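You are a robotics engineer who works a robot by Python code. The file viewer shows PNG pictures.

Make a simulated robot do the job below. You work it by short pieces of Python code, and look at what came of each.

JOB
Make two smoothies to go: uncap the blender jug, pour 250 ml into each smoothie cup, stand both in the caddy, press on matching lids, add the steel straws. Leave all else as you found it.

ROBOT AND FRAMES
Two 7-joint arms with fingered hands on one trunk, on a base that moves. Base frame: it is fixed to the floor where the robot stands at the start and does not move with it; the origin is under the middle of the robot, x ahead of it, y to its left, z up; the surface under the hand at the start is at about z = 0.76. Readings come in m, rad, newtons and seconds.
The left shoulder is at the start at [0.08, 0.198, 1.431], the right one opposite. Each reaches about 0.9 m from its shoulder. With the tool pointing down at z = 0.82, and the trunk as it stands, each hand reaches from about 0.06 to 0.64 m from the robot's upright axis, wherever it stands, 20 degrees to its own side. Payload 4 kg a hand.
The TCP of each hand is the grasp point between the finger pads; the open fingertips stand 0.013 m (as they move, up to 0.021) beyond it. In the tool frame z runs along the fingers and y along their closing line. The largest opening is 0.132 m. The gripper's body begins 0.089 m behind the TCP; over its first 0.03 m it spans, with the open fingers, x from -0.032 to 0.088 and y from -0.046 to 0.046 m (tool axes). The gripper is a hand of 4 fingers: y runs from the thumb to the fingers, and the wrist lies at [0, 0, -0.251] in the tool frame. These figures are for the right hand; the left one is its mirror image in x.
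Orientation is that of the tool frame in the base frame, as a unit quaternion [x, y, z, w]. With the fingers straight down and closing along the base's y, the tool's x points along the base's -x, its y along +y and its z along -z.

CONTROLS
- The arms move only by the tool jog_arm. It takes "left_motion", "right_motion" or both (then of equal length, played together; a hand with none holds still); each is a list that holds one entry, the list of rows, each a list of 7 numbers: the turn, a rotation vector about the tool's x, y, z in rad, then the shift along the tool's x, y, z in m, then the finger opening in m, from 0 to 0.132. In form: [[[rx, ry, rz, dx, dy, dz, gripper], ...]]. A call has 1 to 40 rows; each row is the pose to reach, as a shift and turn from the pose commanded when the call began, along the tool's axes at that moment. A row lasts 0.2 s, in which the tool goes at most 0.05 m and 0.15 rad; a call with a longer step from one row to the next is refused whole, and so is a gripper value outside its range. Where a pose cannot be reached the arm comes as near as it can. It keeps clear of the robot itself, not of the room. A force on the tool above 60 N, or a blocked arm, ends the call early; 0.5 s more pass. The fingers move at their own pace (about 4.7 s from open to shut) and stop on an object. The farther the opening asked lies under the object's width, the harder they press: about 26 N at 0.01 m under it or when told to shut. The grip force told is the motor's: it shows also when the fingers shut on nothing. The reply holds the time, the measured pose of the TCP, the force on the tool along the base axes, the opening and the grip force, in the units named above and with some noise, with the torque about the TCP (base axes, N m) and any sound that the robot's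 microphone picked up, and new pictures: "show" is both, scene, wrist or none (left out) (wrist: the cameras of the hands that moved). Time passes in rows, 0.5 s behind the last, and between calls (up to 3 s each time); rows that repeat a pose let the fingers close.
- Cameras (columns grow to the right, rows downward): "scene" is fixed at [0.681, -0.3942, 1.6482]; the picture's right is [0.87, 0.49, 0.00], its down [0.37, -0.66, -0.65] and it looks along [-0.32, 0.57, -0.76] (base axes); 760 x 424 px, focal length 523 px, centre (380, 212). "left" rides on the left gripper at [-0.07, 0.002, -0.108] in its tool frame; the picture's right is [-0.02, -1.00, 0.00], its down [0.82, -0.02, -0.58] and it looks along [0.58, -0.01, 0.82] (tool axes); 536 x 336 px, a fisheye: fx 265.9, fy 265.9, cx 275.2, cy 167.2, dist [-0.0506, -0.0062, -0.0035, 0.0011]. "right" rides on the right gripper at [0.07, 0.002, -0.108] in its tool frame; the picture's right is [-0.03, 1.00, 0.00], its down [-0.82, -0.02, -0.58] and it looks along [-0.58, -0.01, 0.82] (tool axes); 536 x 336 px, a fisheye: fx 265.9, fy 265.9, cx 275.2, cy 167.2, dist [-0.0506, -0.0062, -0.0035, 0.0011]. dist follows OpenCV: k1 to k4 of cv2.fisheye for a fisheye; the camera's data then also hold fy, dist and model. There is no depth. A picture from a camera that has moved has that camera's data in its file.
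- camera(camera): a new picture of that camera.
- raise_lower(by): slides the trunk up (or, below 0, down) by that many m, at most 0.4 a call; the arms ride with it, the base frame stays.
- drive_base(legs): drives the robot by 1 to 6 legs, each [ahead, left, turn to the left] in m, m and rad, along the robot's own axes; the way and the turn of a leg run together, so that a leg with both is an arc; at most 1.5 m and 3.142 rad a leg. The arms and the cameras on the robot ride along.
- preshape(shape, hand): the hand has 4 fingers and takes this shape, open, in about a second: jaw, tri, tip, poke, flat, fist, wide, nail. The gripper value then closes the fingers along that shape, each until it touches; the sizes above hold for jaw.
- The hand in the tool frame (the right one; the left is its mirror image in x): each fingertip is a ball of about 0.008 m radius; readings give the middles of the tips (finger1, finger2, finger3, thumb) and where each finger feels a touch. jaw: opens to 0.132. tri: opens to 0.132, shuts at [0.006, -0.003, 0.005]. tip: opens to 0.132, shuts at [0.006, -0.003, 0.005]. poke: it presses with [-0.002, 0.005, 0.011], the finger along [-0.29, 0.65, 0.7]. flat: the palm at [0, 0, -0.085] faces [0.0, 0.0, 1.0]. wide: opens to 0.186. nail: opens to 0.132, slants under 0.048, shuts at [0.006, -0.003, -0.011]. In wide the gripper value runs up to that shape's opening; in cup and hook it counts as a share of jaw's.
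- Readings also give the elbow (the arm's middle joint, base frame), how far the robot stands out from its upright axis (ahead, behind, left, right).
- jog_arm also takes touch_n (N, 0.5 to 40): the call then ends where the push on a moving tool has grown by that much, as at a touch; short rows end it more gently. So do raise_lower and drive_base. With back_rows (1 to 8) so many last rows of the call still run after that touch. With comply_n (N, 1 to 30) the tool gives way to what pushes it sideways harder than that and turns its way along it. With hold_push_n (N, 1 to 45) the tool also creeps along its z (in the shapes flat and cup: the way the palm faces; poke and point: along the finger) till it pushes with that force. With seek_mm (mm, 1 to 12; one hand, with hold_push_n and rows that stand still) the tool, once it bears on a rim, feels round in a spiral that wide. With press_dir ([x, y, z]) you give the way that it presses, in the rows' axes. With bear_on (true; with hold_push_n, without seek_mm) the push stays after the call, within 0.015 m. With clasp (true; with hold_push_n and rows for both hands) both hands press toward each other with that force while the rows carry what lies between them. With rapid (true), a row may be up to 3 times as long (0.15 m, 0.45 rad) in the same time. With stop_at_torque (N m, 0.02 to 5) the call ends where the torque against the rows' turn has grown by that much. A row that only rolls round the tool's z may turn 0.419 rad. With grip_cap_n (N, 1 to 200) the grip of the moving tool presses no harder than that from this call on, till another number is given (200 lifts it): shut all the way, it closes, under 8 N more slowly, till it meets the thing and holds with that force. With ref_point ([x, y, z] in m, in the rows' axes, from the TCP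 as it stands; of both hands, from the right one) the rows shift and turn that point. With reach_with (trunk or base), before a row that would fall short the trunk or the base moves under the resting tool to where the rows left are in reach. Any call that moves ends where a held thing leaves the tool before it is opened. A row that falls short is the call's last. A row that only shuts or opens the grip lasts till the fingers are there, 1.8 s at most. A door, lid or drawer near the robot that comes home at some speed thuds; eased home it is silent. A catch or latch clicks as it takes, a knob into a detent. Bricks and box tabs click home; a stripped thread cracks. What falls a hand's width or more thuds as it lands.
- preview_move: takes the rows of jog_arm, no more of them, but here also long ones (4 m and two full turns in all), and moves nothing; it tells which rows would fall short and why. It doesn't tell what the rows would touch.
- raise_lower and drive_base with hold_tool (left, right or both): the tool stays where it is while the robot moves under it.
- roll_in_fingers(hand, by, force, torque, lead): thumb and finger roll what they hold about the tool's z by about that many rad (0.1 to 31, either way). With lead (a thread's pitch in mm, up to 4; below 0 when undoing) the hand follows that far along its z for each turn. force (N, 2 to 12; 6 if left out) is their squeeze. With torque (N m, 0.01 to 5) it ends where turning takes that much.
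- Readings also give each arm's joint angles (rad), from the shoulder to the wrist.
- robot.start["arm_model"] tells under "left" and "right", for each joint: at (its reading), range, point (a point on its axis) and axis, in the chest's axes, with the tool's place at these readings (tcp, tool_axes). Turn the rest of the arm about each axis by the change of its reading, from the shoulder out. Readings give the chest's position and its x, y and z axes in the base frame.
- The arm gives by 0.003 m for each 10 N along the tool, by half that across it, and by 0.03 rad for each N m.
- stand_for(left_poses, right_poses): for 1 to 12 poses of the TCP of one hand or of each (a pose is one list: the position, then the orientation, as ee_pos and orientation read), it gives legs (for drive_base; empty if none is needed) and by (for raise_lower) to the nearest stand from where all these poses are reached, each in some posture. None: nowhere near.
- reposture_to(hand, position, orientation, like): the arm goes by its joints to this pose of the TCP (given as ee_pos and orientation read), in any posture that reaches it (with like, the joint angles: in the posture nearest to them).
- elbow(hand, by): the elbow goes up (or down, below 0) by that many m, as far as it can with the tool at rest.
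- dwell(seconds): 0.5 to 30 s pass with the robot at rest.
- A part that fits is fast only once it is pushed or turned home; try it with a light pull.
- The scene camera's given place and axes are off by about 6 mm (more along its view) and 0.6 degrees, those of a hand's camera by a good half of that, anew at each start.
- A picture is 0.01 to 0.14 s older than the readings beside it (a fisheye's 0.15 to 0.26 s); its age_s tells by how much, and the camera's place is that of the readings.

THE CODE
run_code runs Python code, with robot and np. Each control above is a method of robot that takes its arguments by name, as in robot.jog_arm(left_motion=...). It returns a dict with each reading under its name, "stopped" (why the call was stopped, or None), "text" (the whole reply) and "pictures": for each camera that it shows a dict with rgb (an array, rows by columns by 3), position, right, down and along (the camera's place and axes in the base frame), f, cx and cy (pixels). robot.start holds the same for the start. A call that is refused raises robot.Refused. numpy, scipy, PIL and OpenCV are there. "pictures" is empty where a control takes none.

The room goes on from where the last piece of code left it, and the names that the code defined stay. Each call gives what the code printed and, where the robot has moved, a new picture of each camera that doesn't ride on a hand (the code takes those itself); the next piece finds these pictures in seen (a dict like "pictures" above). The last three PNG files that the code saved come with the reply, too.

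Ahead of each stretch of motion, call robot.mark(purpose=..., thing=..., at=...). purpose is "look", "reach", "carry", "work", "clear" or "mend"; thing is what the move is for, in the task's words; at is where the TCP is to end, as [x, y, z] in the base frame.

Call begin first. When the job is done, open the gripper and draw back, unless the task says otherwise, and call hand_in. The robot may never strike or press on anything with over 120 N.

Request:
begin()

```text
The code runs in /workdir/runs/start0.
t: 0.0
left_ee_pos: [0.2863, 0.3584, 0.9629]
left_orientation: [0.0, 1.0, 0.001, 0.0]
left_ft_force: [-0.3, -0.4, -0.4]
left_wrist_torque: [-0.01, -0.03, 0.0]
left_width: 0.1317
left_gripper_force: 0.1
left_shape: jaw
left_fingertips: [[-0.0183, 0.0744, 0.0047], [0.0184, 0.0739, 0.0053], [0.018, -0.0739, 0.0047], [-0.0181, -0.0741, 0.0048]]
left_joint angles: [0.665, -0.724, 0.946, 1.684, 0.946, -2.45, 1.852]
left_elbow: [0.0512, 0.1735, 1.1496]
right_ee_pos: [0.3599, -0.2778, 1.0138]
right_orientation: [0.0, 1.0, 0.0, 0.0]
right_ft_force: [0.0, -0.1, -0.6]
right_wrist_torque: [0.01, -0.01, -0.01]
right_width: 0.1323
right_gripper_force: 0.0
right_shape: jaw
right_fingertips: [[0.0177, 0.0744, 0.0047], [-0.0183, 0.0739, 0.0057], [-0.0184, -0.0739, 0.0047], [0.0176, -0.0741, 0.0052]]
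right_joint angles: [0.283, -0.672, 1.122, 1.578, 1.953, 2.745, 0.099]
right_elbow: [0.0823, -0.1959, 1.1637]
trunk travel left (down, up): [-0.84, 0.0]
robot x, y, heading: [-0.0026, 0.0001, 0.002]
stands out: [0.41, 0.275, 0.442, 0.361]
chest position: [0.0007, 0.0001, 1.4302]
chest axes: [[1.0, 0.0, -0.0008], [0.0, 1.0, -0.0001], [0.0008, 0.0001, 1.0]]
at 0 s; pictures: scene
```

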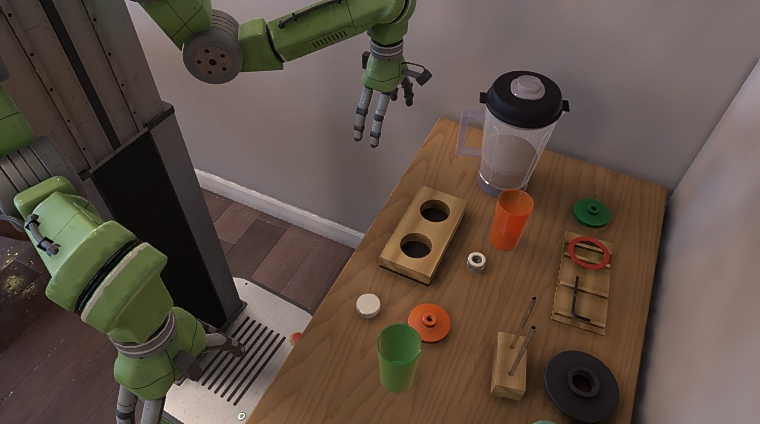

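```python
import cv2, json
from PIL import Image
print(robot.start.keys())
print(robot.start['text'] if 'text' in robot.start else '')
print(robot.start['arm_model'])
P={}
for c in ['scene','left','right']:
    r=robot.camera(camera=c)
    P[c]=r['pictures'][c]
    print(c,{k:v for k,v in P[c].items() if k!='rgb'})
def save(img,name,s=1,box=None):
    im=Image.fromarray(np.asarray(img).astype(np.uint8))
    if box: im=im.crop(box)
    im=im.resize((int(im.width*s),int(im.height*s)),Image.BICUBIC)
    im.save(name)
save(P['scene']['rgb'],'s.png',3,(300,50,700,424))
save(P['left']['rgb'],'l.png',2)
save(P['right']['rgb'],'r.png',2)
```

```text
dict_keys(['stopped', 'text', 't', 'left_ee_pos', 'left_orientation', 'left_ft_force', 'left_wrist_torque', 'left_width', 'left_gripper_force', 'left_shape', 'left_fingertips', 'left_joint angles', 'left_elbow', 'right_ee_pos', 'right_orientation', 'right_ft_force', 'right_wrist_torque', 'right_width', 'right_gripper_force', 'right_shape', 'right_fingertips', 'right_joint angles', 'right_elbow', 'trunk travel left (down, up)', 'robot x, y, heading', 'stands out', 'chest position', 'chest axes', 'pictures', 'arm_model'])
t: 0.0
left_ee_pos: [0.2863, 0.3584, 0.9629]
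left_orientation: [0.0, 1.0, 0.001, 0.0]
left_ft_force: [-0.3, -0.4, -0.4]
left_wrist_torque: [-0.01, -0.03, 0.0]
left_width: 0.1317
left_gripper_force: 0.1
left_shape: jaw
left_fingertips: [[-0.0183, 0.0744, 0.0047], [0.0184, 0.0739, 0.0053], [0.018, -0.0739, 0.0047], [-0.0181, -0.0741, 0.0048]]
left_joint angles: [0.665, -0.724, 0.946, 1.684, 0.946, -2.45, 1.852]
left_elbow: [0.0512, 0.1735, 1.1496]
right_ee_pos: [0.3599, -0.2778, 1.0138]
right_orientation: [0.0, 1.0, 0.0, 0.0]
right_ft_force: [0.0, -0.1, -0.6]
right_wrist_torque: [0.01, -0.01, -0.01]
right_width: 0.1323
right_gripper_force: 0.0
right_shape: jaw
right_fingertips: [[0.0177, 0.0744, 0.0047], [-0.0183, 0.0739, 0.0057], [-0.0184, -0.0739, 0.0047], [0.0176, -0.0741, 0.0052]]
right_joint angles: [0.283, -0.672, 1.122, 1.578, 1.953, 2.745, 0.099]
right_elbow: [0.0823, -0.1959, 1.1637]
trunk travel left (down, up): [-0.84, 0.0]
robot x, y, heading: [-0.0026, 0.0001, 0.002]
stands out: [0.41, 0.275, 0.442, 0.361]
chest position: [0.0007, 0.0001, 1.4302]
chest axes: [[1.0, 0.0, -0.0008], [0.0, 1.0, -0.0001], [0.0008, 0.0001, 1.0]]
{'left': {'at': [0.66462, -0.72449, 0.94667, 1.68354, 0.94597, -2.45044, 1.85214], 'range': [[-1.8675, 1.8675], [-1.15192, 2.16421], [-0.45379, 1.65806], [0.03491, 2.56563], [-2.86234, 2.86234], [-2.86234, 2.86234], [-3.00197, 3.00197]], 'point': [[0.0788, 0.1974, 0.1003], [0.0789, 0.1974, 0.0002], [-0.0086, 0.1288, -0.1256], [0.0483, 0.1733, -0.2815], [0.1302, 0.2375, -0.2833], [0.2844, 0.3583, -0.215], [0.2845, 0.3584, -0.285]], 'axis': [[-0.0008, -0.0001, 1.0], [0.6168, -0.7871, 0.0004], [0.6168, -0.7871, 0.0004], [0.6168, -0.7871, 0.0004], [-0.7432, -0.5825, -0.3291], [-0.2414, -0.8324, 0.4988], [-0.001, -0.0014, 1.0]], 'slides': [False, False, False, False, False, False, False], 'tcp':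 [0.2846, 0.3587, -0.4664], 'tool_axes': [[-1.0, 0.0006, -0.001], [0.0006, 1.0, 0.0014], [0.001, 0.0014, -1.0]]}, 'right': {'at': [0.28239, -0.67125, 1.12137, 1.57813, 1.9525, 2.7454, 0.09948], 'range': [[-1.8675, 1.8675], [-1.15192, 2.16421], [-0.45379, 1.65806], [0.03491, 2.56563], [-2.86234, 2.86234], [-2.86234, 2.86234], [-3.00197, 3.00197]], 'point': [[0.0788, -0.1976, 0.1002], [0.0789, -0.1976, 0.0002], [-0.0213, -0.1685, -0.1314], [0.0801, -0.1979, -0.2669], [0.1795, -0.2268, -0.256], [0.3582, -0.2786, -0.1642], [0.3583, -0.2786, -0.2342]], 'axis': [[0.0008, 0.0001, -1.0], [-0.2787, -0.9604, -0.0003], [-0.2787, -0.9604, -0.0003], [-0.2787, -0.9604, -0.0003], [0.8613, -0.2501, 0.4423], [0.8621, 0.0859, -0.4994], [0.0009, 0.0001, -1.0]], 'slides': [False, False, False, False, False, False, False], 'tcp': [0.3585, -0.2786, -0.4156], 'tool_axes': [[-1.0, 0.0001, -0.0009], [0.0001, 1.0, 0.0001], [0.0009, 0.0001, -1.0]]}}
scene {'position': array([ 0.681 , -0.3942,  1.6482]), 'right': array([0.8733, 0.4873, 0.    ]), 'down': array([ 0.37  , -0.6632, -0.6506]), 'along': array([-0.317 ,  0.5682, -0.7594]), 'f': 522.9, 'cx': 380.0, 'cy': 212.0, 'age_s': 0.088}
left {'position': array([0.3553, 0.3597, 1.0717]), 'right': array([ 2.440e-02, -9.997e-01, -6.000e-04]), 'down': array([-0.8158, -0.0201,  0.578 ]), 'along': array([-0.5779, -0.0136, -0.816 ]), 'f': 265.9, 'cx': 275.2, 'cy': 167.2, 'fy': 265.9, 'dist': array([-0.0506, -0.0062, -0.0035,  0.0011]), 'model': 'fisheye', 'age_s': 0.183}
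right {'position': array([ 0.2892, -0.2754,  1.1203]), 'right': array([ 2.490e-02,  9.997e-01, -6.000e-04]), 'down': array([ 0.8156, -0.02  ,  0.5783]), 'along': array([ 0.578 , -0.0148, -0.8159]), 'f': 265.9, 'cx': 275.2, 'cy': 167.2, 'fy': 265.9, 'dist': array([-0.0506, -0.0062, -0.0035,  0.0011]), 'model': 'fisheye', 'age_s': 0.219}
at 0 s; pictures: s.png, l.png, r.png
```

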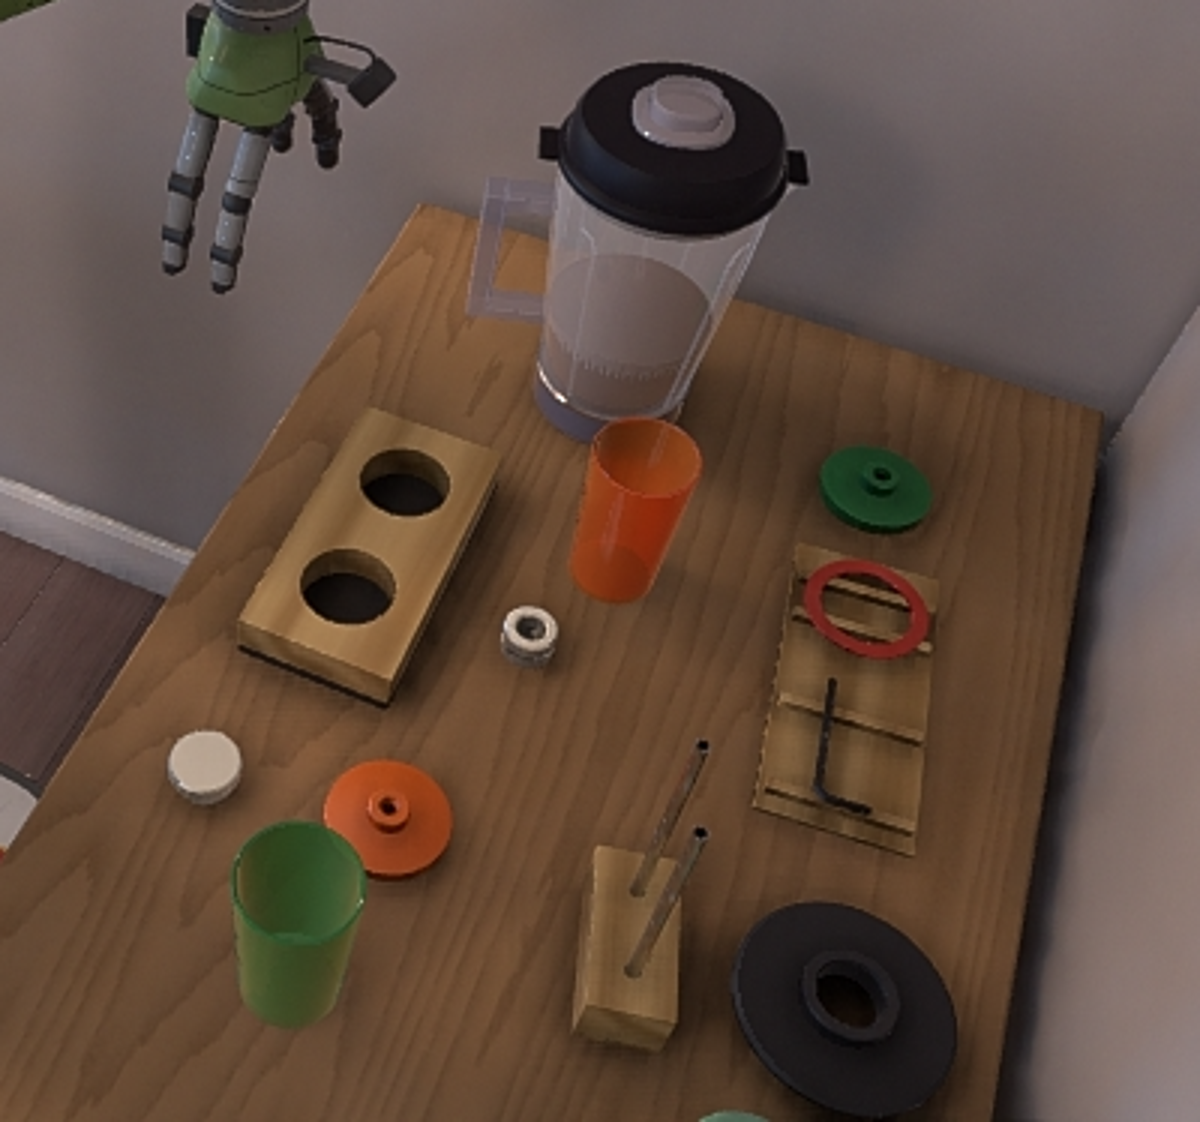

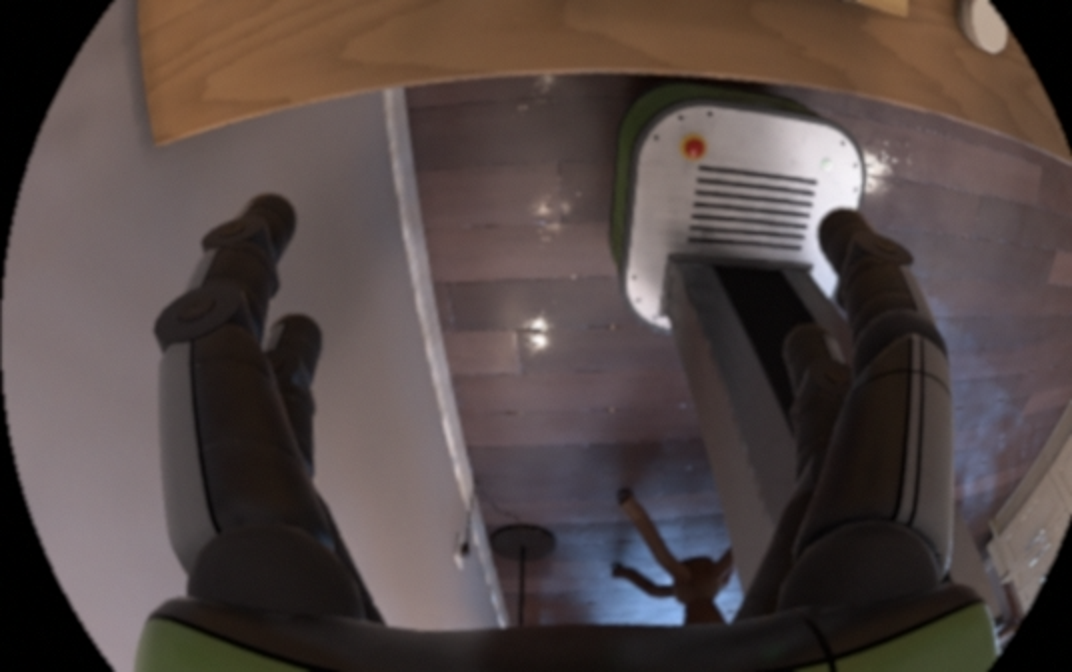

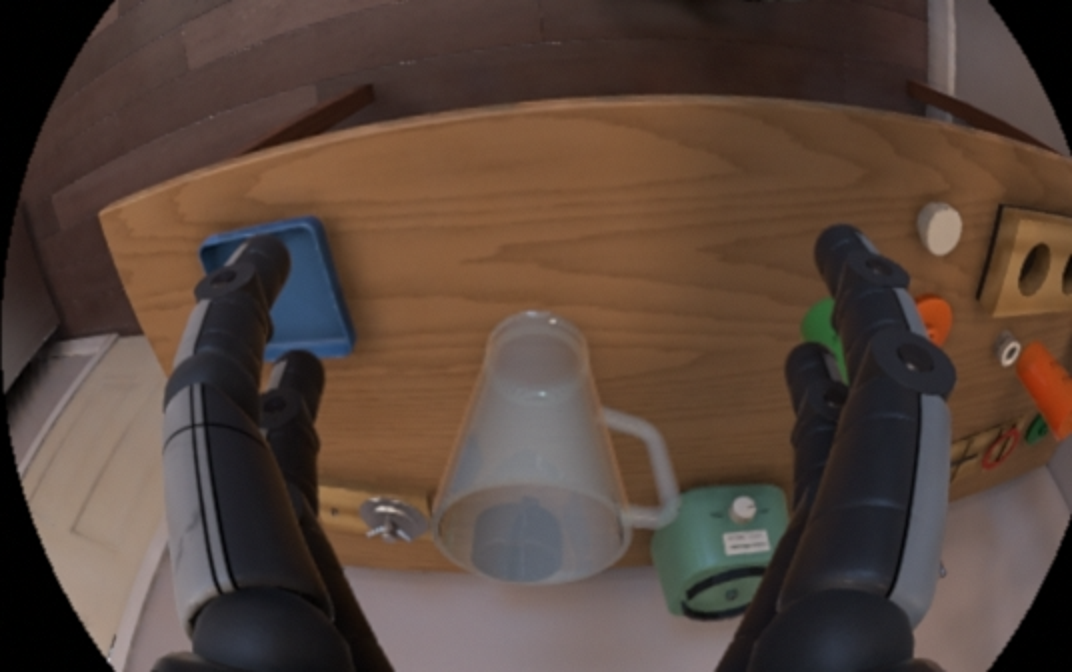

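```python
from scipy.spatial.transform import Rotation as Rot
def grab(c,n=6):
    acc=None
    for i in range(n):
        p=robot.camera(camera=c)['pictures'][c]
        acc=p['rgb'].astype(float) if acc is None else acc+p['rgb']
    p=dict(p); p['rgb']=acc/n
    return p
def ray(p,u,v):
    x=(u-p['cx'])/p['f']; y=(v-p['cy'])/p.get('fy',p['f'])
    if p.get('model')=='fisheye':
        td=np.hypot(x,y); k=p['dist']; t=td
        for i in range(20):
            f=t*(1+k[0]*t**2+k[1]*t**4+k[2]*t**6+k[3]*t**8)-td
            df=1+3*k[0]*t**2+5*k[1]*t**4+7*k[2]*t**6+9*k[3]*t**8
            t-=f/df
        s=np.sin(t)/td if td>1e-9 else 1
        d=p['right']*x*s+p['down']*y*s+p['along']*np.cos(t)
    else:
        d=p['right']*x+p['down']*y+p['along']
    return d/np.linalg.norm(d)
def onz(p,u,v,z):
    d=ray(p,u,v); return p['position']+d*(z-p['position'][2])/d[2]
def proj(p,X):
    X=np.asarray(X,float); q=X-p['position']
    x=q@p['right']; y=q@p['down']; z=q@p['along']
    if p.get('model')=='fisheye':
        r=np.hypot(x,y); t=np.arctan2(r,z); k=p['dist']
        td=t*(1+k[0]*t**2+k[1]*t**4+k[2]*t**6+k[3]*t**8)
        s=td/np.maximum(r,1e-9)
        return np.stack([p['cx']+p['f']*x*s,p['cy']+p['fy']*y*s],-1)
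    return np.stack([p['cx']+p['f']*x/z,p['cy']+p['f']*y/z],-1)
def tri(obs):
    A=np.zeros((3,3));b=np.zeros(3)
    for p,u,v in obs:
        d=ray(p,u,v);M=np.eye(3)-np.outer(d,d);A+=M;b+=M@p['position']
    X=np.linalg.solve(A,b)
    return X,[np.round(proj(p,X)-[u,v],1) for p,u,v in obs]
from PIL import ImageDraw
def zoom(p,box,s,name,curves=(),gain=1.0,grid=10,gamma=1.0):
    a=np.clip(255*(np.clip(p['rgb']*gain,0,255)/255)**gamma,0,255).astype(np.uint8)
    im=Image.fromarray(a).crop(box); im=im.resize((im.width*s,im.height*s),Image.BICUBIC)
    d=ImageDraw.Draw(im)
    f=lambda u,v:((u-box[0]+.5)*s,(v-box[1]+.5)*s)
    if grid:
        for u in range((box[0]//grid+1)*grid,box[2],grid):
            x,_=f(u,0); d.line([(x,0),(x,6)],fill='yellow'); d.text((x+2,6),str(u),fill='yellow')
        for v in range((box[1]//grid+1)*grid,box[3],grid):
            _,y=f(0,v); d.line([(0,y),(6,y)],fill='yellow'); d.text((8,y-5),str(v),fill='yellow')
    for c in curves:
        uv=proj(p,np.atleast_2d(c))
        for u,v in uv:
            x,y=f(u,v); d.ellipse([x-1,y-1,x+1,y+1],fill='cyan')
    im.save(name)
def circ(c,r,n=60):
    t=np.linspace(0,2*np.pi,n,endpoint=False)
    return np.array(c)+r*np.stack([np.cos(t),np.sin(t),0*t],-1)
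S0=grab('scene',12); R0=grab('right',6); L0=grab('left',4)
print(robot.camera(camera='scene').keys())
zoom(S0,(440,60,590,210),7,'a.png',gain=1.3)
zoom(S0,(360,170,550,300),6,'b.png',gain=1.3)
zoom(S0,(350,280,560,410),6,'c.png',gain=1.3)
```

```text
dict_keys(['stopped', 'text', 'taken', 'pictures'])
at 0 s; pictures: a.png, b.png, c.png
```

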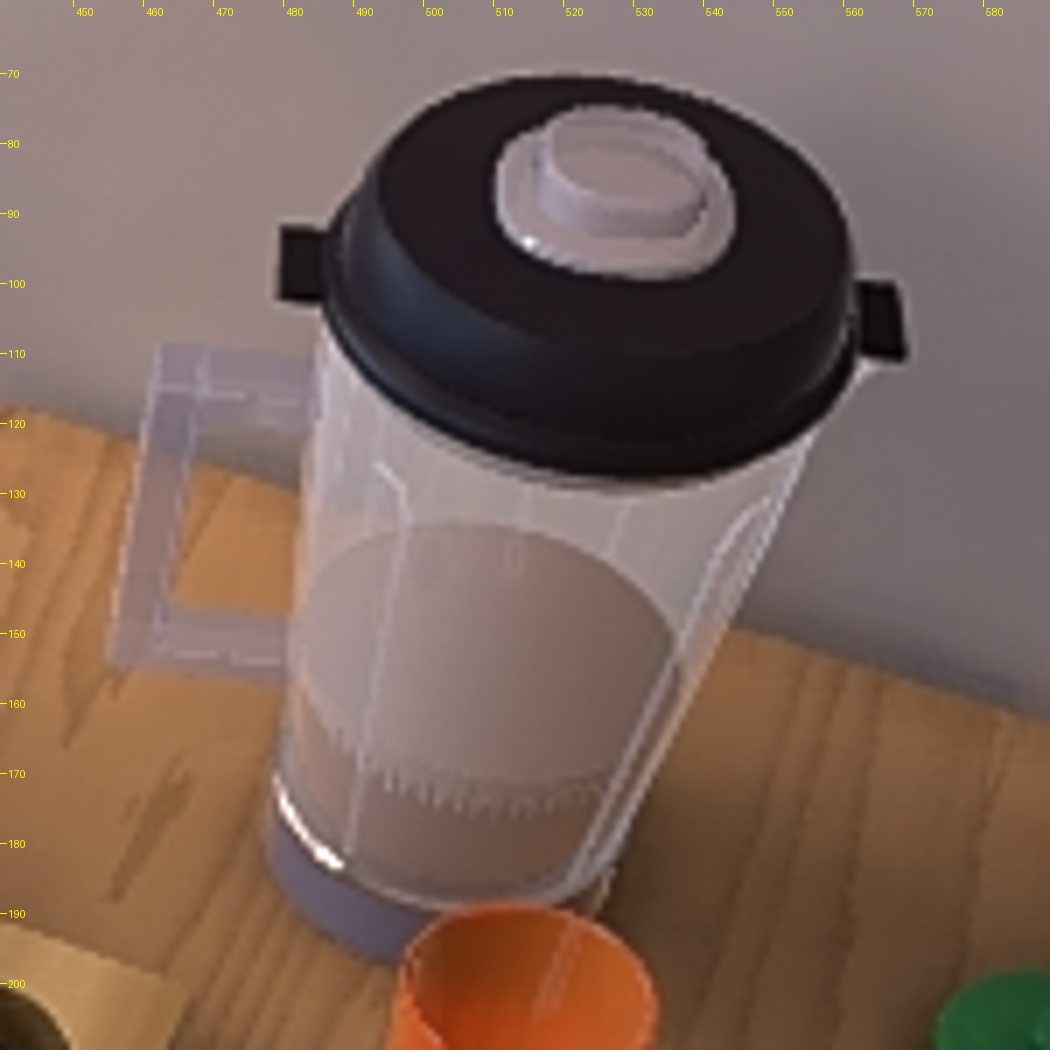

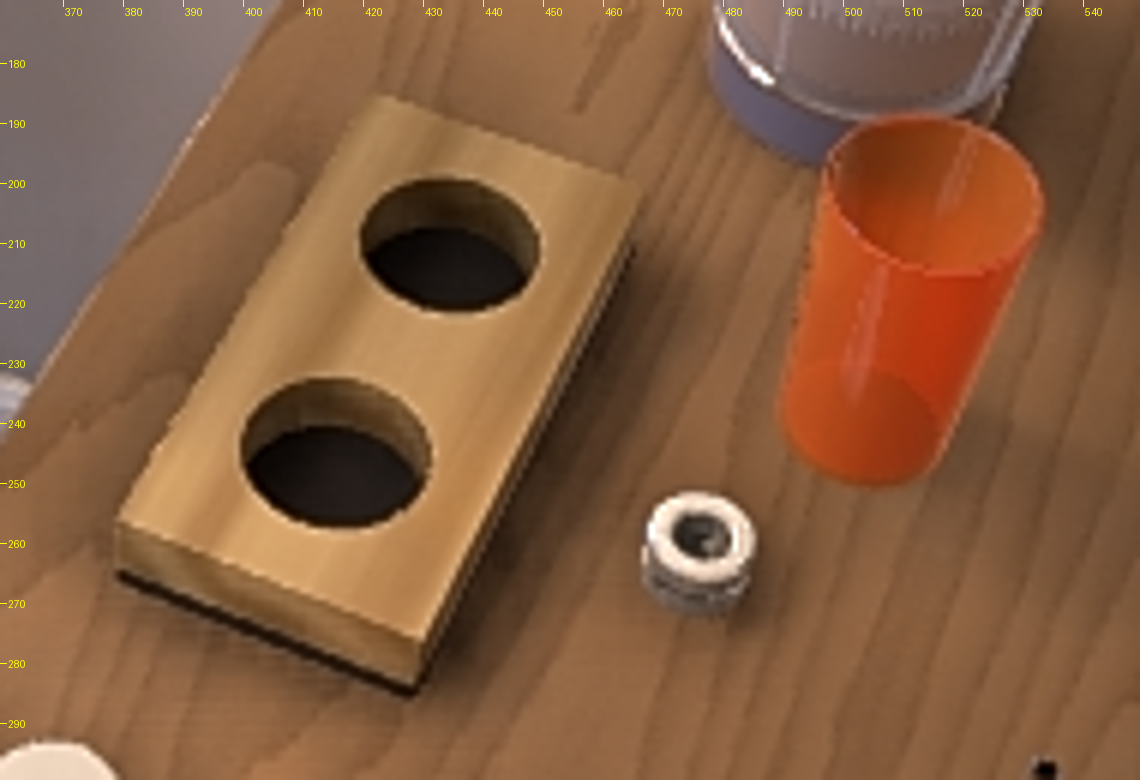

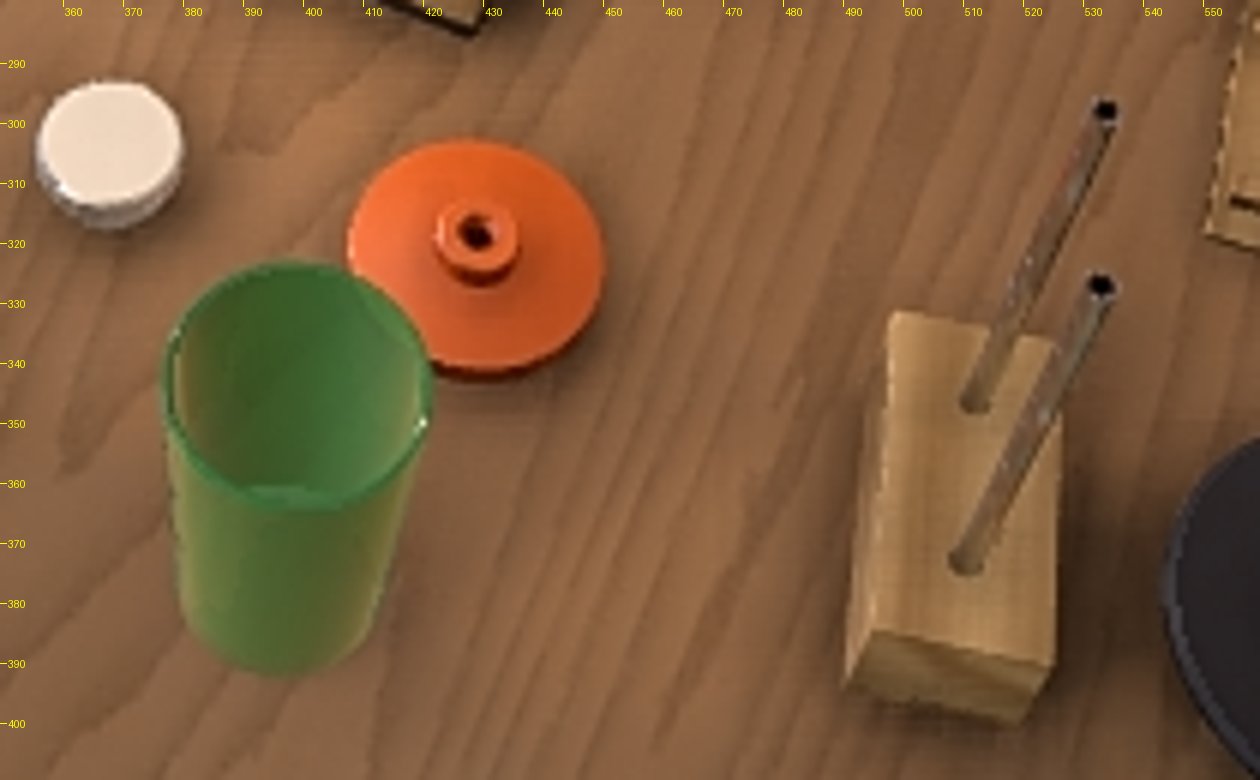

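```python
zoom(R0,(380,60,536,260),6,'a.png',gain=1.5)
zoom(S0,(530,180,680,424),5,'b.png',gain=1.5)
zoom(R0,(140,130,420,330),4,'c.png',gain=1.5)
for n,uv,z in [('tablecornerFL',(440,118),.76),('tablecornerBL',(667,187),.76),('edge',(250,420),.76),('edgeback',(631,420),.76),('whitecap',(367.5,306),.76),('caddyc1',(379,265.5),.76),('caddyc2',(428.5,285.5),.76),('ocup',(503.5,239.5),.76),('gcup',(395.5,377.5),.76),('olid',(428.5,322),.77),('glid',(591.5,212),.77),('jug',(502.5,179),.76),('nut',(475.5,264),.76),('block',(490.5,394),.76),('block2',(519,400.5),.76)]:
    print(n,onz(S0,*uv,z).round(3))
```

```text
tablecornerFL [0.289 0.633 0.76 ]
tablecornerBL [0.857 0.664 0.76 ]
edge [ 0.343 -0.234  0.76 ]
edgeback [0.899 0.075 0.76 ]
whitecap [0.406 0.049 0.76 ]
caddyc1 [0.379 0.143 0.76 ]
caddyc2 [0.489 0.149 0.76 ]
ocup [0.579 0.331 0.76 ]
gcup [ 0.521 -0.051  0.76 ]
olid [0.526 0.07  0.77 ]
glid [0.723 0.491 0.77 ]
jug [0.513 0.501 0.76 ]
nut [0.551 0.243 0.76 ]
block [0.678 0.003 0.76 ]
block2 [0.724 0.016 0.76 ]
at 0 s; pictures: a.png, b.png, c.png
```

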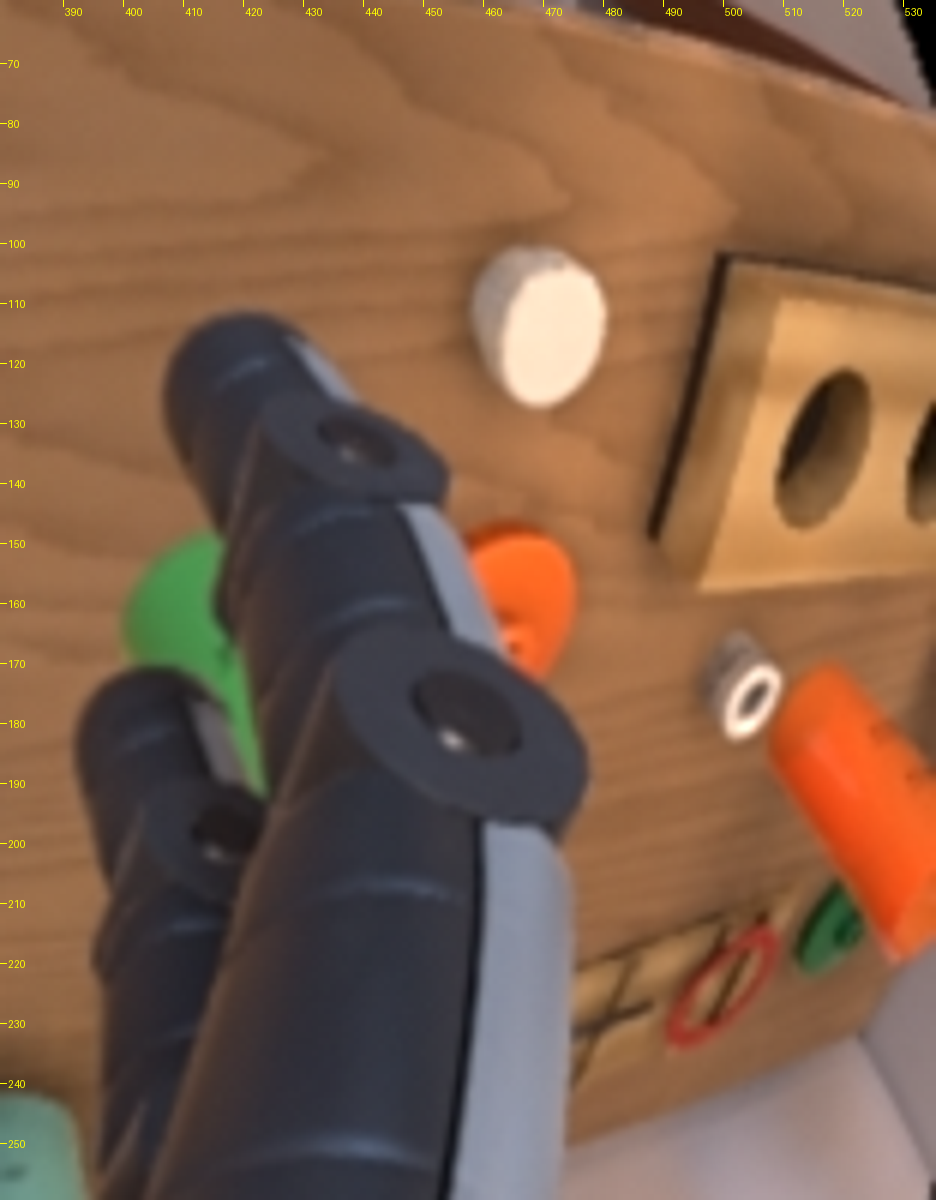

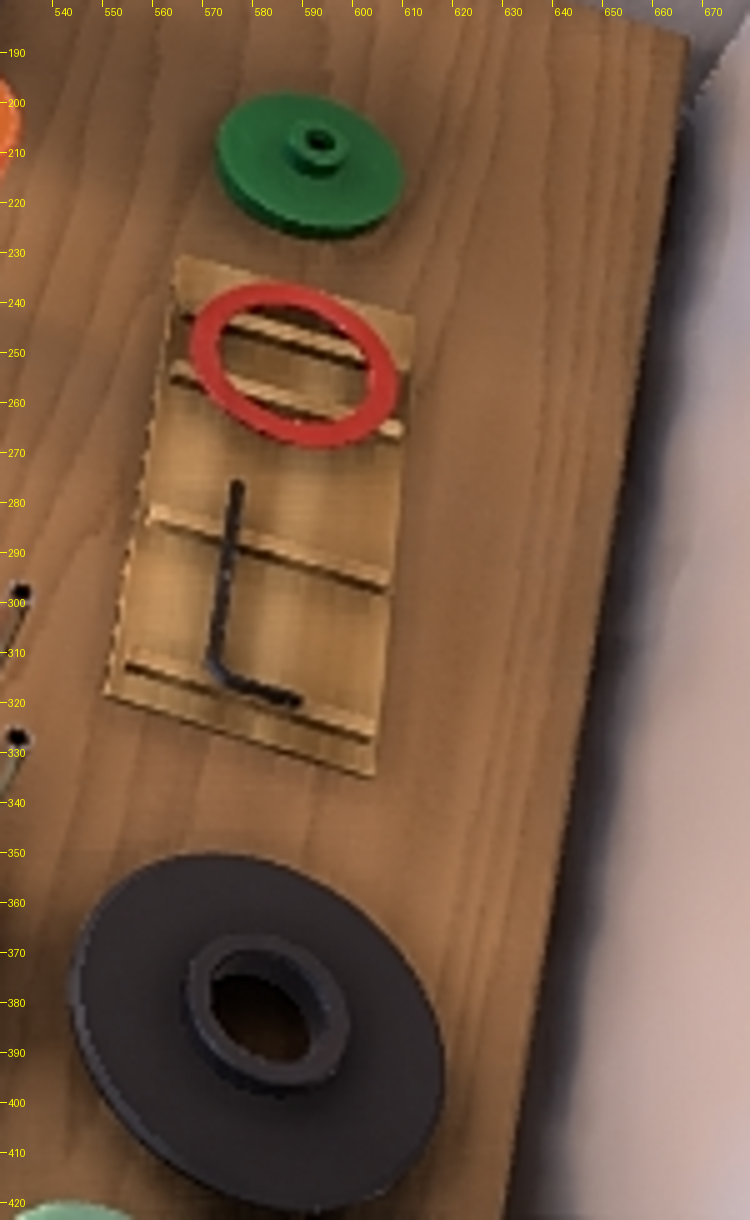

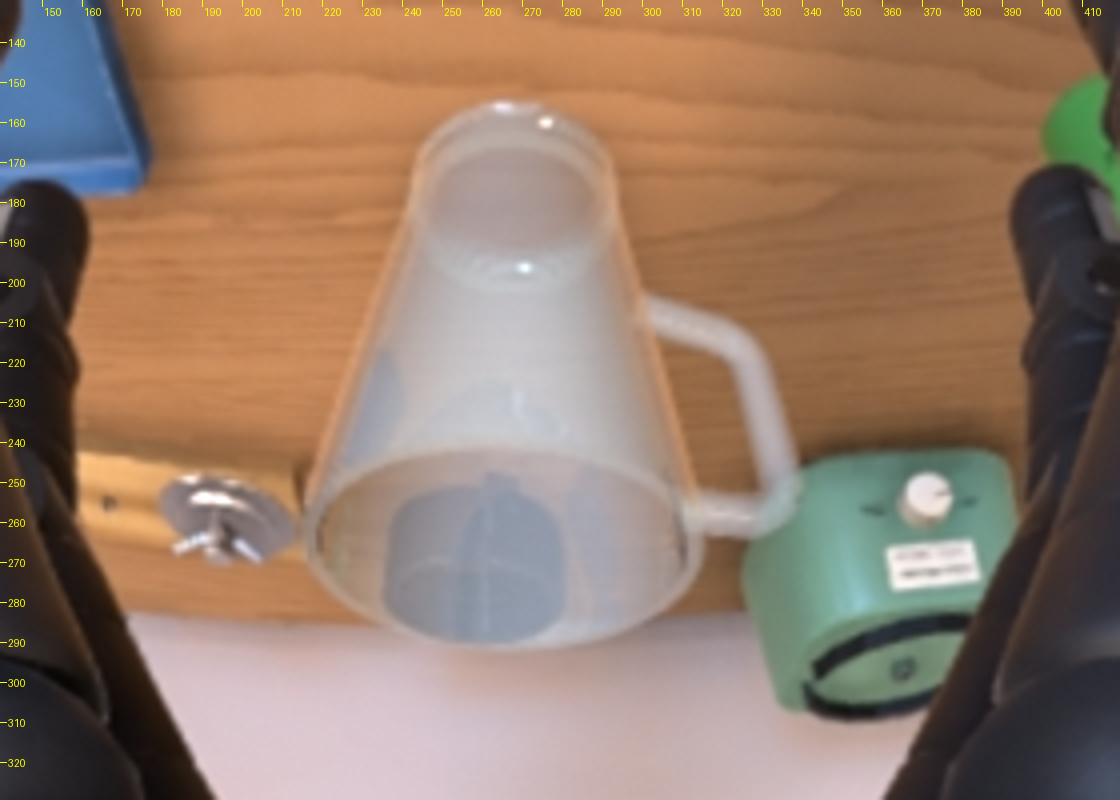

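```python
def zp(box,s,x,y): return (box[0]+x/s-.5, box[1]+y/s-.5)
bR=(380,60); 
print('caddy c1 bottom',tri([(S0,379,265.5),(R0,*zp(bR,6,718,252))]))
print('caddy c2 bottom',tri([(S0,428.7,285.5),(R0,*zp(bR,6,648,538))]))
print('caddy c2 top',tri([(S0,*zp((360,170),6,424,638)),(R0,*zp(bR,6,700,592))]))
print('caddy c1 top',tri([(S0,*zp((360,170),6,116,521)),(R0,*zp(bR,6,779,298))]))
print('white top',tri([(S0,*zp((350,280),6,111,142)),(R0,*zp(bR,6,552,335))]))
print('nut top',tri([(S0,*zp((360,170),6,701,536)),(R0,*zp(bR,6,751,700))]))
print('glid hole',tri([(S0,*zp((530,180),5,320,141)),(R0,*zp(bR,6,845,933))]))
print('olid hole',tri([(S0,*zp((350,280),6,476,234)),(R0,*zp(bR,6,515,647))]))
print('tablecorner',tri([(S0,*zp((530,180),5,690,36)),(R0,*zp(bR,6,860,1032))]))
print('tablecorner FL',tri([(S0,440,118),(L0,77.5,72.5)]))
from scipy.optimize import least_squares
def fitc(p,pts,z):
    X=np.array([onz(p,u,v,z) for u,v in pts])[:,:2]
    A=np.c_[2*X,np.ones(len(X))];s=np.linalg.lstsq(A,(X**2).sum(1),rcond=None)[0]
    r=np.sqrt(s[2]+s[0]**2+s[1]**2)
    return np.round([s[0],s[1],z,r,np.std(np.linalg.norm(X-s[:2],axis=1))],4)
A=lambda l:[zp((440,60),7,*q) for q in l]
B=lambda l:[zp((360,170),6,*q) for q in l]
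C=lambda l:[zp((350,280),6,*q) for q in l]
D=lambda l:[zp((530,180),5,*q) for q in l]
print('ocup base',fitc(S0,B([(780,410),(790,445),(830,477),(872,488),(915,478),(942,450),(850,360),(905,378)]),.762))
for z in [.88,.89,.9,.91]: print('ocup rim',fitc(S0,B([(823,180),(845,135),(915,113),(985,130),(1030,168),(1045,207),(1020,256),(955,276),(880,256),(838,220)]),z))
print('gcup base',fitc(S0,C([(178,590),(192,635),(230,667),(280,678),(330,664),(365,630),(376,595)]),.762))
for z in [.88,.89,.9,.91]: print('gcup rim',fitc(S0,C([(162,375),(195,298),(290,260),(385,296),(434,390),(400,474),(305,511),(205,470)]),z))
print('hole1',fitc(S0,B([(359,240),(385,195),(445,176),(510,196),(542,252),(515,298),(455,313),(390,293)]),.797))
print('hole2',fitc(S0,B([(239,448),(268,397),(330,377),(400,399),(433,458),(402,511),(340,528),(270,505)]),.797))
print('olid',fitc(S0,C([(346,250),(380,172),(468,139),(565,173),(606,262),(570,338),(480,370)]),.772))
print('glid',fitc(S0,D([(216,148),(240,106),(290,93),(360,113),(404,175),(380,216),(330,228),(255,204)]),.772))
print('jug base',fitc(S0,A([(266,840),(280,885),(330,935),(400,962),(600,905),(612,865)]),.762))
for z in [.96,.98,1.0,1.02]: print('lid top',fitc(S0,A([(378,185),(420,115),(560,75),(720,103),(820,180),(852,260),(800,325),(660,352),(520,325),(420,260)]),z))
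for z in [.96,.98,1.0]: print('lid flange',fitc(S0,A([(321,275),(345,345),(430,420),(540,465),(650,480),(760,455),(835,400),(861,335),(342,205)]),z))
for z in [.82,.84,.86]: print('liquid',fitc(S0,A([(303,610),(350,548),(470,522),(590,550),(675,635),(610,770),(500,790),(390,765),(320,700)]),z))
```

```text
caddy c1 bottom (array([0.38790276, 0.12634985, 0.78980946]), [array([-0.2, -0.8]), array([-0.7,  0.2])])
caddy c2 bottom (array([0.4928592 , 0.13618152, 0.78644679]), [array([-0.2, -1.8]), array([-1.4,  0.2])])
caddy c2 top (array([0.49279678, 0.13728783, 0.81848053]), [array([-0.3, -1.8]), array([-1.4,  0.2])])
caddy c1 top (array([0.38781934, 0.1256601 , 0.82216244]), [array([-0.2, -1. ]), array([-0.8,  0.2])])
white top (array([0.41665859, 0.03365686, 0.80810098]), [array([-0.1, -1.7]), array([-1.6,  0.3])])
nut top (array([0.5518453 , 0.22800637, 0.80258237]), [array([-0.3, -1.6]), array([-1.1,  0.2])])
glid hole (array([0.72202324, 0.4808948 , 0.7947732 ]), [array([-0. , -0.3]), array([-0.1, -0. ])])
olid hole (array([0.52553858, 0.06691797, 0.800259  ]), [array([-0.1, -3.4]), array([-2.8,  0.3])])
tablecorner (array([0.85219729, 0.646082  , 0.78024654]), [array([-0.5, -1.8]), array([-0.8,  0.1])])
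tablecorner FL (array([0.29917759, 0.62781561, 0.77580132]), [array([ 3.1, -2.4]), array([5.5, 1.4])])
ocup base [5.788e-01 3.281e-01 7.620e-01 2.850e-02 4.000e-04]
ocup rim [5.794e-01 3.338e-01 8.800e-01 3.570e-02 3.000e-04]
ocup rim [5.807e-01 3.243e-01 8.900e-01 3.520e-02 3.000e-04]
ocup rim [5.821e-01 3.148e-01 9.000e-01 3.470e-02 3.000e-04]
ocup rim [5.834e-01 3.054e-01 9.100e-01 3.430e-02 3.000e-04]
gcup base [ 5.203e-01 -4.990e-02  7.620e-01  2.930e-02  2.000e-04]
gcup rim [ 5.209e-01 -4.480e-02  8.800e-01  3.600e-02  6.000e-04]
gcup rim [ 5.23e-01 -4.93e-02  8.90e-01  3.55e-02  6.00e-04]
gcup rim [ 5.251e-01 -5.390e-02  9.000e-01  3.500e-02  6.000e-04]
gcup rim [ 5.272e-01 -5.840e-02  9.100e-01  3.460e-02  6.000e-04]
hole1 [4.257e-01 3.046e-01 7.970e-01 3.260e-02 2.000e-04]
hole2 [4.315e-01 2.013e-01 7.970e-01 3.240e-02 3.000e-04]
olid [5.263e-01 7.070e-02 7.720e-01 4.030e-02 2.000e-04]
glid [7.222e-01 4.908e-01 7.720e-01 3.970e-02 5.000e-04]
jug base [5.135e-01 4.950e-01 7.620e-01 5.770e-02 6.000e-04]
lid top [0.5019 0.5828 0.96   0.071  0.0015]
lid top [0.5071 0.5544 0.98   0.069  0.0015]
lid top [0.5123 0.526  1.     0.0669 0.0014]
lid top [0.5175 0.4976 1.02   0.0648 0.0014]
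lid flange [0.5098 0.5349 0.96   0.0807 0.0013]
lid flange [0.5148 0.5079 0.98   0.0784 0.0013]
lid flange [0.5198 0.4809 1.     0.076  0.0012]
liquid [0.5084 0.5291 0.82   0.0642 0.0013]
liquid [0.5126 0.5068 0.84   0.0627 0.0013]
liquid [0.5167 0.4845 0.86   0.0611 0.0013]
at 0 s; pictures: none, as the robot has not moved
```

```python
for n,uv,z in [('wall',(200,188),0),('wall',(355,249),0),('base',(245,279),.25),('base',(305,311),.25),('base',(245,279),.3),('col',(245,305),.28),('col',(215,330),.28)]:
    print(n,onz(S0,*uv,z).round(3))
print('wallL',onz(L0,203,46,0),onz(L0,236,245,0))
for n,q,z in [('tabL',(280,263),.985),('tabR',(900,320),.985),('htop1',(156,345),.95),('htop2',(149,388),.95),('htop1',(156,345),.96),('htop2',(149,388),.96),('hbot',(108,662),.85),('hbot',(108,662),.86),('knob',(625,152),1.04),('knob',(625,152),1.035)]:
    print(n,onz(S0,*A([q])[0],z).round(3))
def pose(r,h): return np.array(r[h+'_ee_pos']),Rot.from_quat(r[h+'_orientation']).as_matrix()
st=robot.start
pl,Rl=pose(st,'left'); pr,Rr=pose(st,'right')
tl=pl+np.array(st['left_fingertips'])@Rl.T; tr=pr+np.array(st['right_fingertips'])@Rr.T
zoom(S0,(330,20,450,160),8,'a.png',[tl,pl+Rl@[0,0,-.085],pl+Rl@[-.07,0,-.108]],gain=1.5)
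zoom(L0,(0,0,536,336),2,'b.png',[tl],gain=1.8,grid=20)
zoom(R0,(0,0,536,336),2,'c.png',[tr],gain=1.8,grid=20)
```

```text
wall [-0.753  0.579  0.   ]
wall [0.    0.625 0.   ]
base [-0.14   0.199  0.25 ]
base [0.091 0.196 0.25 ]
base [-0.111  0.178  0.3  ]
col [-0.064  0.113  0.28 ]
col [-0.088  0.006  0.28 ]
wallL [0.19503442 0.65113298 0.        ] [-1.0371287   0.58441741  0.        ]
tabL [0.431 0.474 0.985]
tabR [0.598 0.536 0.985]
htop1 [0.401 0.464 0.95 ]
htop2 [0.407 0.444 0.95 ]
htop1 [0.405 0.451 0.96 ]
htop2 [0.411 0.432 0.96 ]
hbot [0.411 0.432 0.85 ]
hbot [0.414 0.422 0.86 ]
knob [0.517 0.495 1.04 ]
knob [0.515 0.503 1.035]
at 0 s; pictures: a.png, b.png, c.png
```

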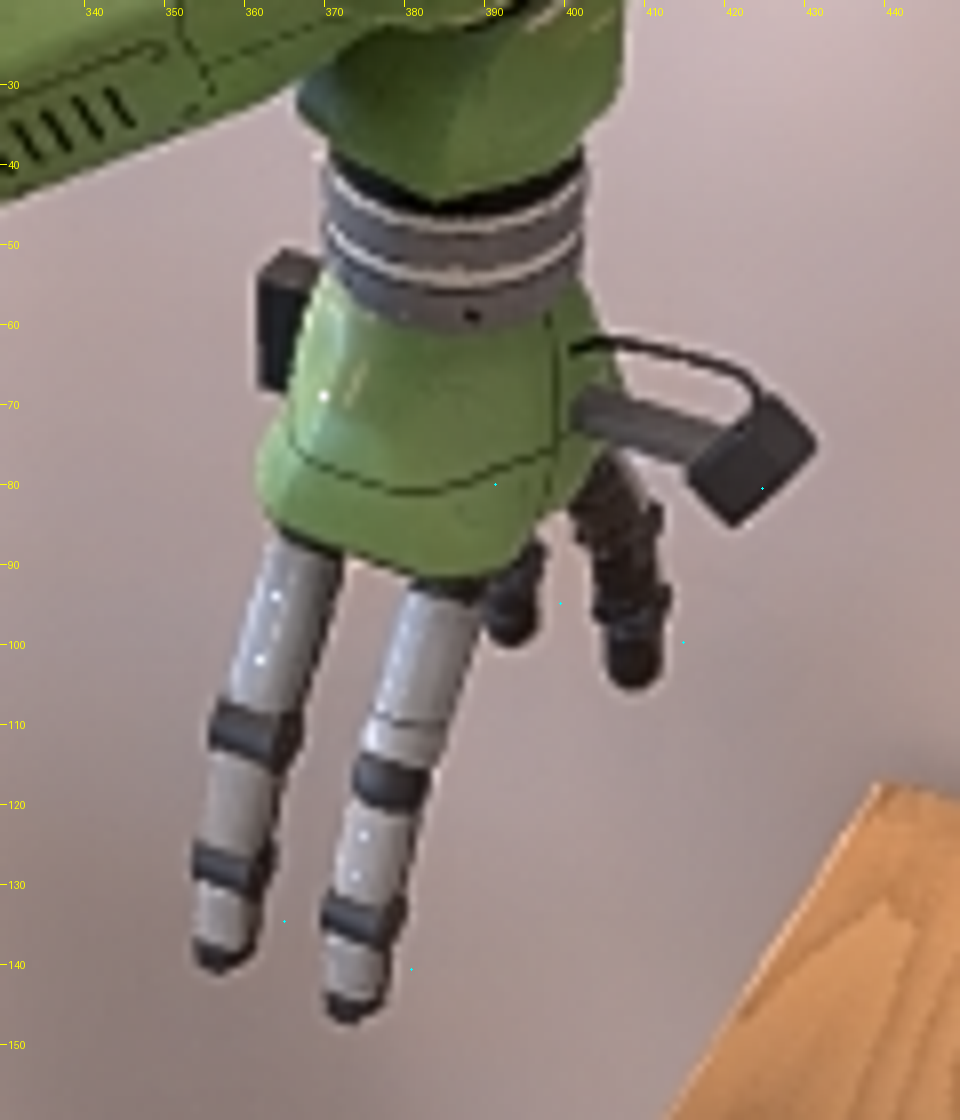

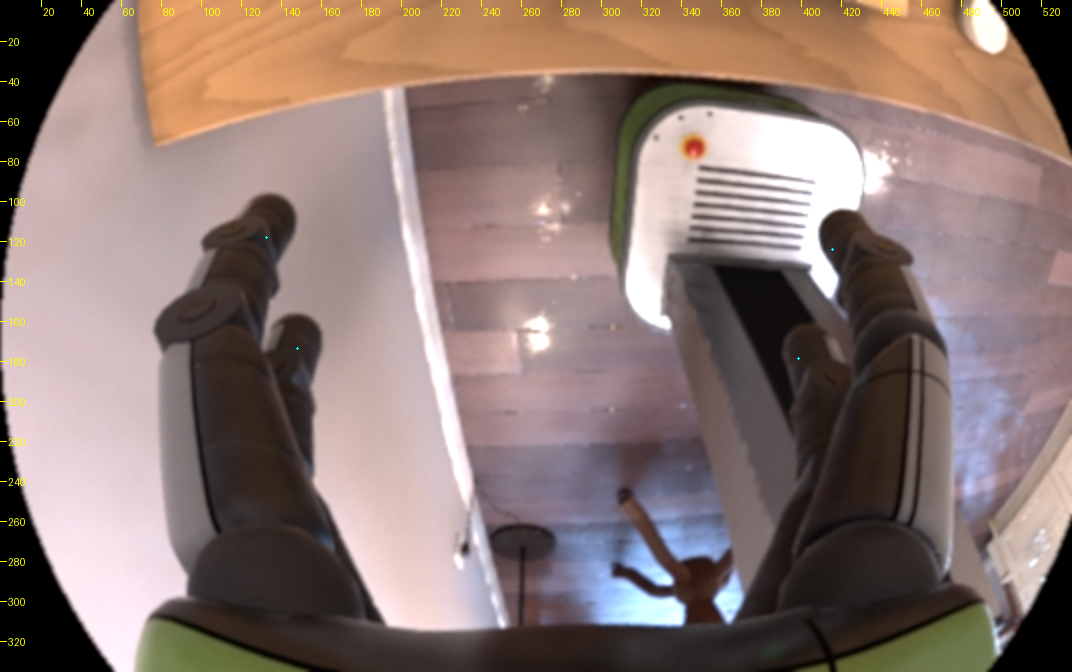

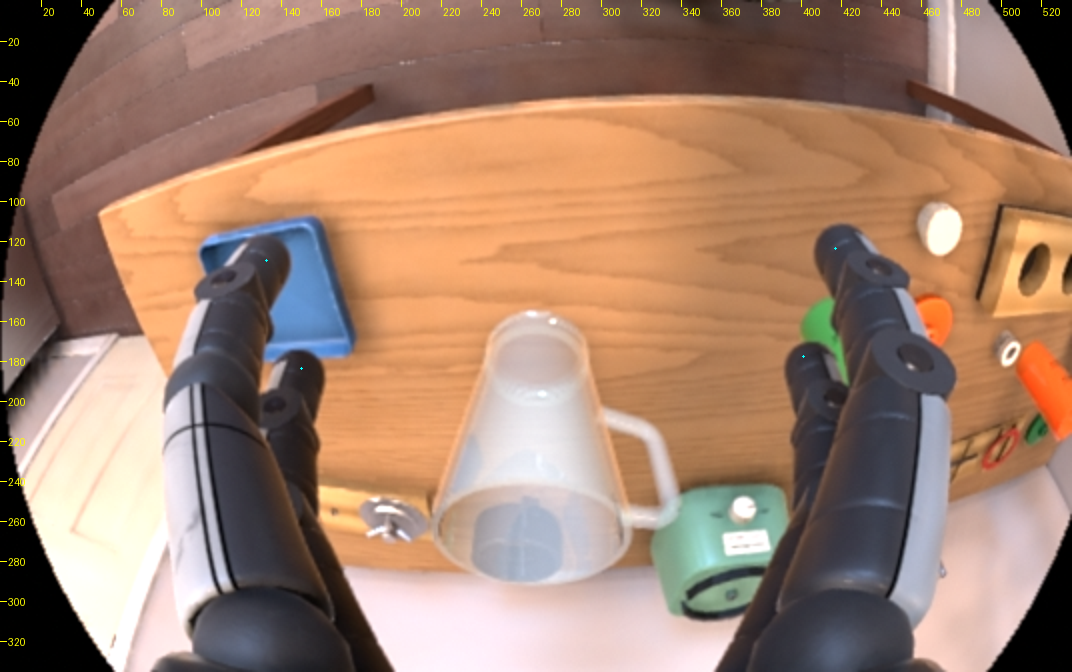

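```python
def on_tool_x(p,pos,R,u,v,x):
    o=R.T@(p['position']-pos); d=R.T@ray(p,u,v); return o+d*(x-o[0])/d[0]
print('DIP',on_tool_x(R0,pr,Rr,*zp(bR,6,356,440),0.028).round(4),'PIP',on_tool_x(R0,pr,Rr,*zp(bR,6,467,712),0.029).round(4))
print('MCP',on_tool_x(R0,pr,Rr,419,322,0.022).round(4))
AM=robot.start['arm_model']
def fk(h,q,full=False):
    m=AM[h]; pts=np.array(m['point']); ax=np.array(m['axis']); ax=ax/np.linalg.norm(ax,axis=1)[:,None]
    R=np.eye(3); t=np.zeros(3); J=[];AX=[]
    for i in range(7):
        J.append(R@pts[i]+t);AX.append(R@ax[i])
        Ri=Rot.from_rotvec(ax[i]*(q[i]-m['at'][i])).as_matrix()
        t=t+R@(pts[i]-Ri@pts[i]); R=R@Ri
    p=R@np.array(m['tcp'])+t; Rt=R@np.array(m['tool_axes']).T
    return (p,Rt,np.array(J),np.array(AX)) if full else (p,Rt)
def ik(h,p,R,base,q0):
    Rb=Rot.from_euler('z',base[2]).as_matrix(); c=np.array([base[0]+.003,base[1],base[3]])
    pc=Rb.T@(np.array(p)-c); Rc=Rb.T@R
    rg=np.array(AM[h]['range']); q=np.array(q0,float)
    for it in range(150):
        pp,RR,J,AX=fk(h,q,True)
        e=np.r_[pc-pp,0.3*Rot.from_matrix(Rc@RR.T).as_rotvec()]
        if np.linalg.norm(e)<2e-4: break
        Jm=np.r_[np.cross(AX,pp-J).T,0.3*AX.T]
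        for k in range(3):
            dq=Jm.T@np.linalg.solve(Jm@Jm.T+2e-4*np.eye(6),e)
            bad=((q+dq>rg[:,1]-.02)&(q>=rg[:,1]-.021))|((q+dq<rg[:,0]+.02)&(q<=rg[:,0]+.021))
            if not (bad&(np.abs(Jm).sum(0)>0)).any(): break
            Jm[:,bad]=0
        dq*=min(1,.25/max(np.abs(dq).max(),1e-9))
        q=np.clip(q+dq,rg[:,0]+.02,rg[:,1]-.02)
    return q,np.linalg.norm(e),J@Rb.T+c
zoom(S0,(60,280,320,424),4,'a.png',[tr,pr+Rr@[0,0,-.085],pr+Rr@[.07,0,-.108]],gain=1.5)
zoom(L0,(400,0,536,100),7,'b.png',gain=1.5)
zoom(S0,(535,85,585,135),16,'c.png',gain=1.6,grid=5)
```

```text
DIP [ 0.028   0.0679 -0.0244] PIP [ 0.029   0.0566 -0.0553]
MCP [ 0.022   0.0301 -0.0926]
at 0 s; pictures: a.png, b.png, c.png
```

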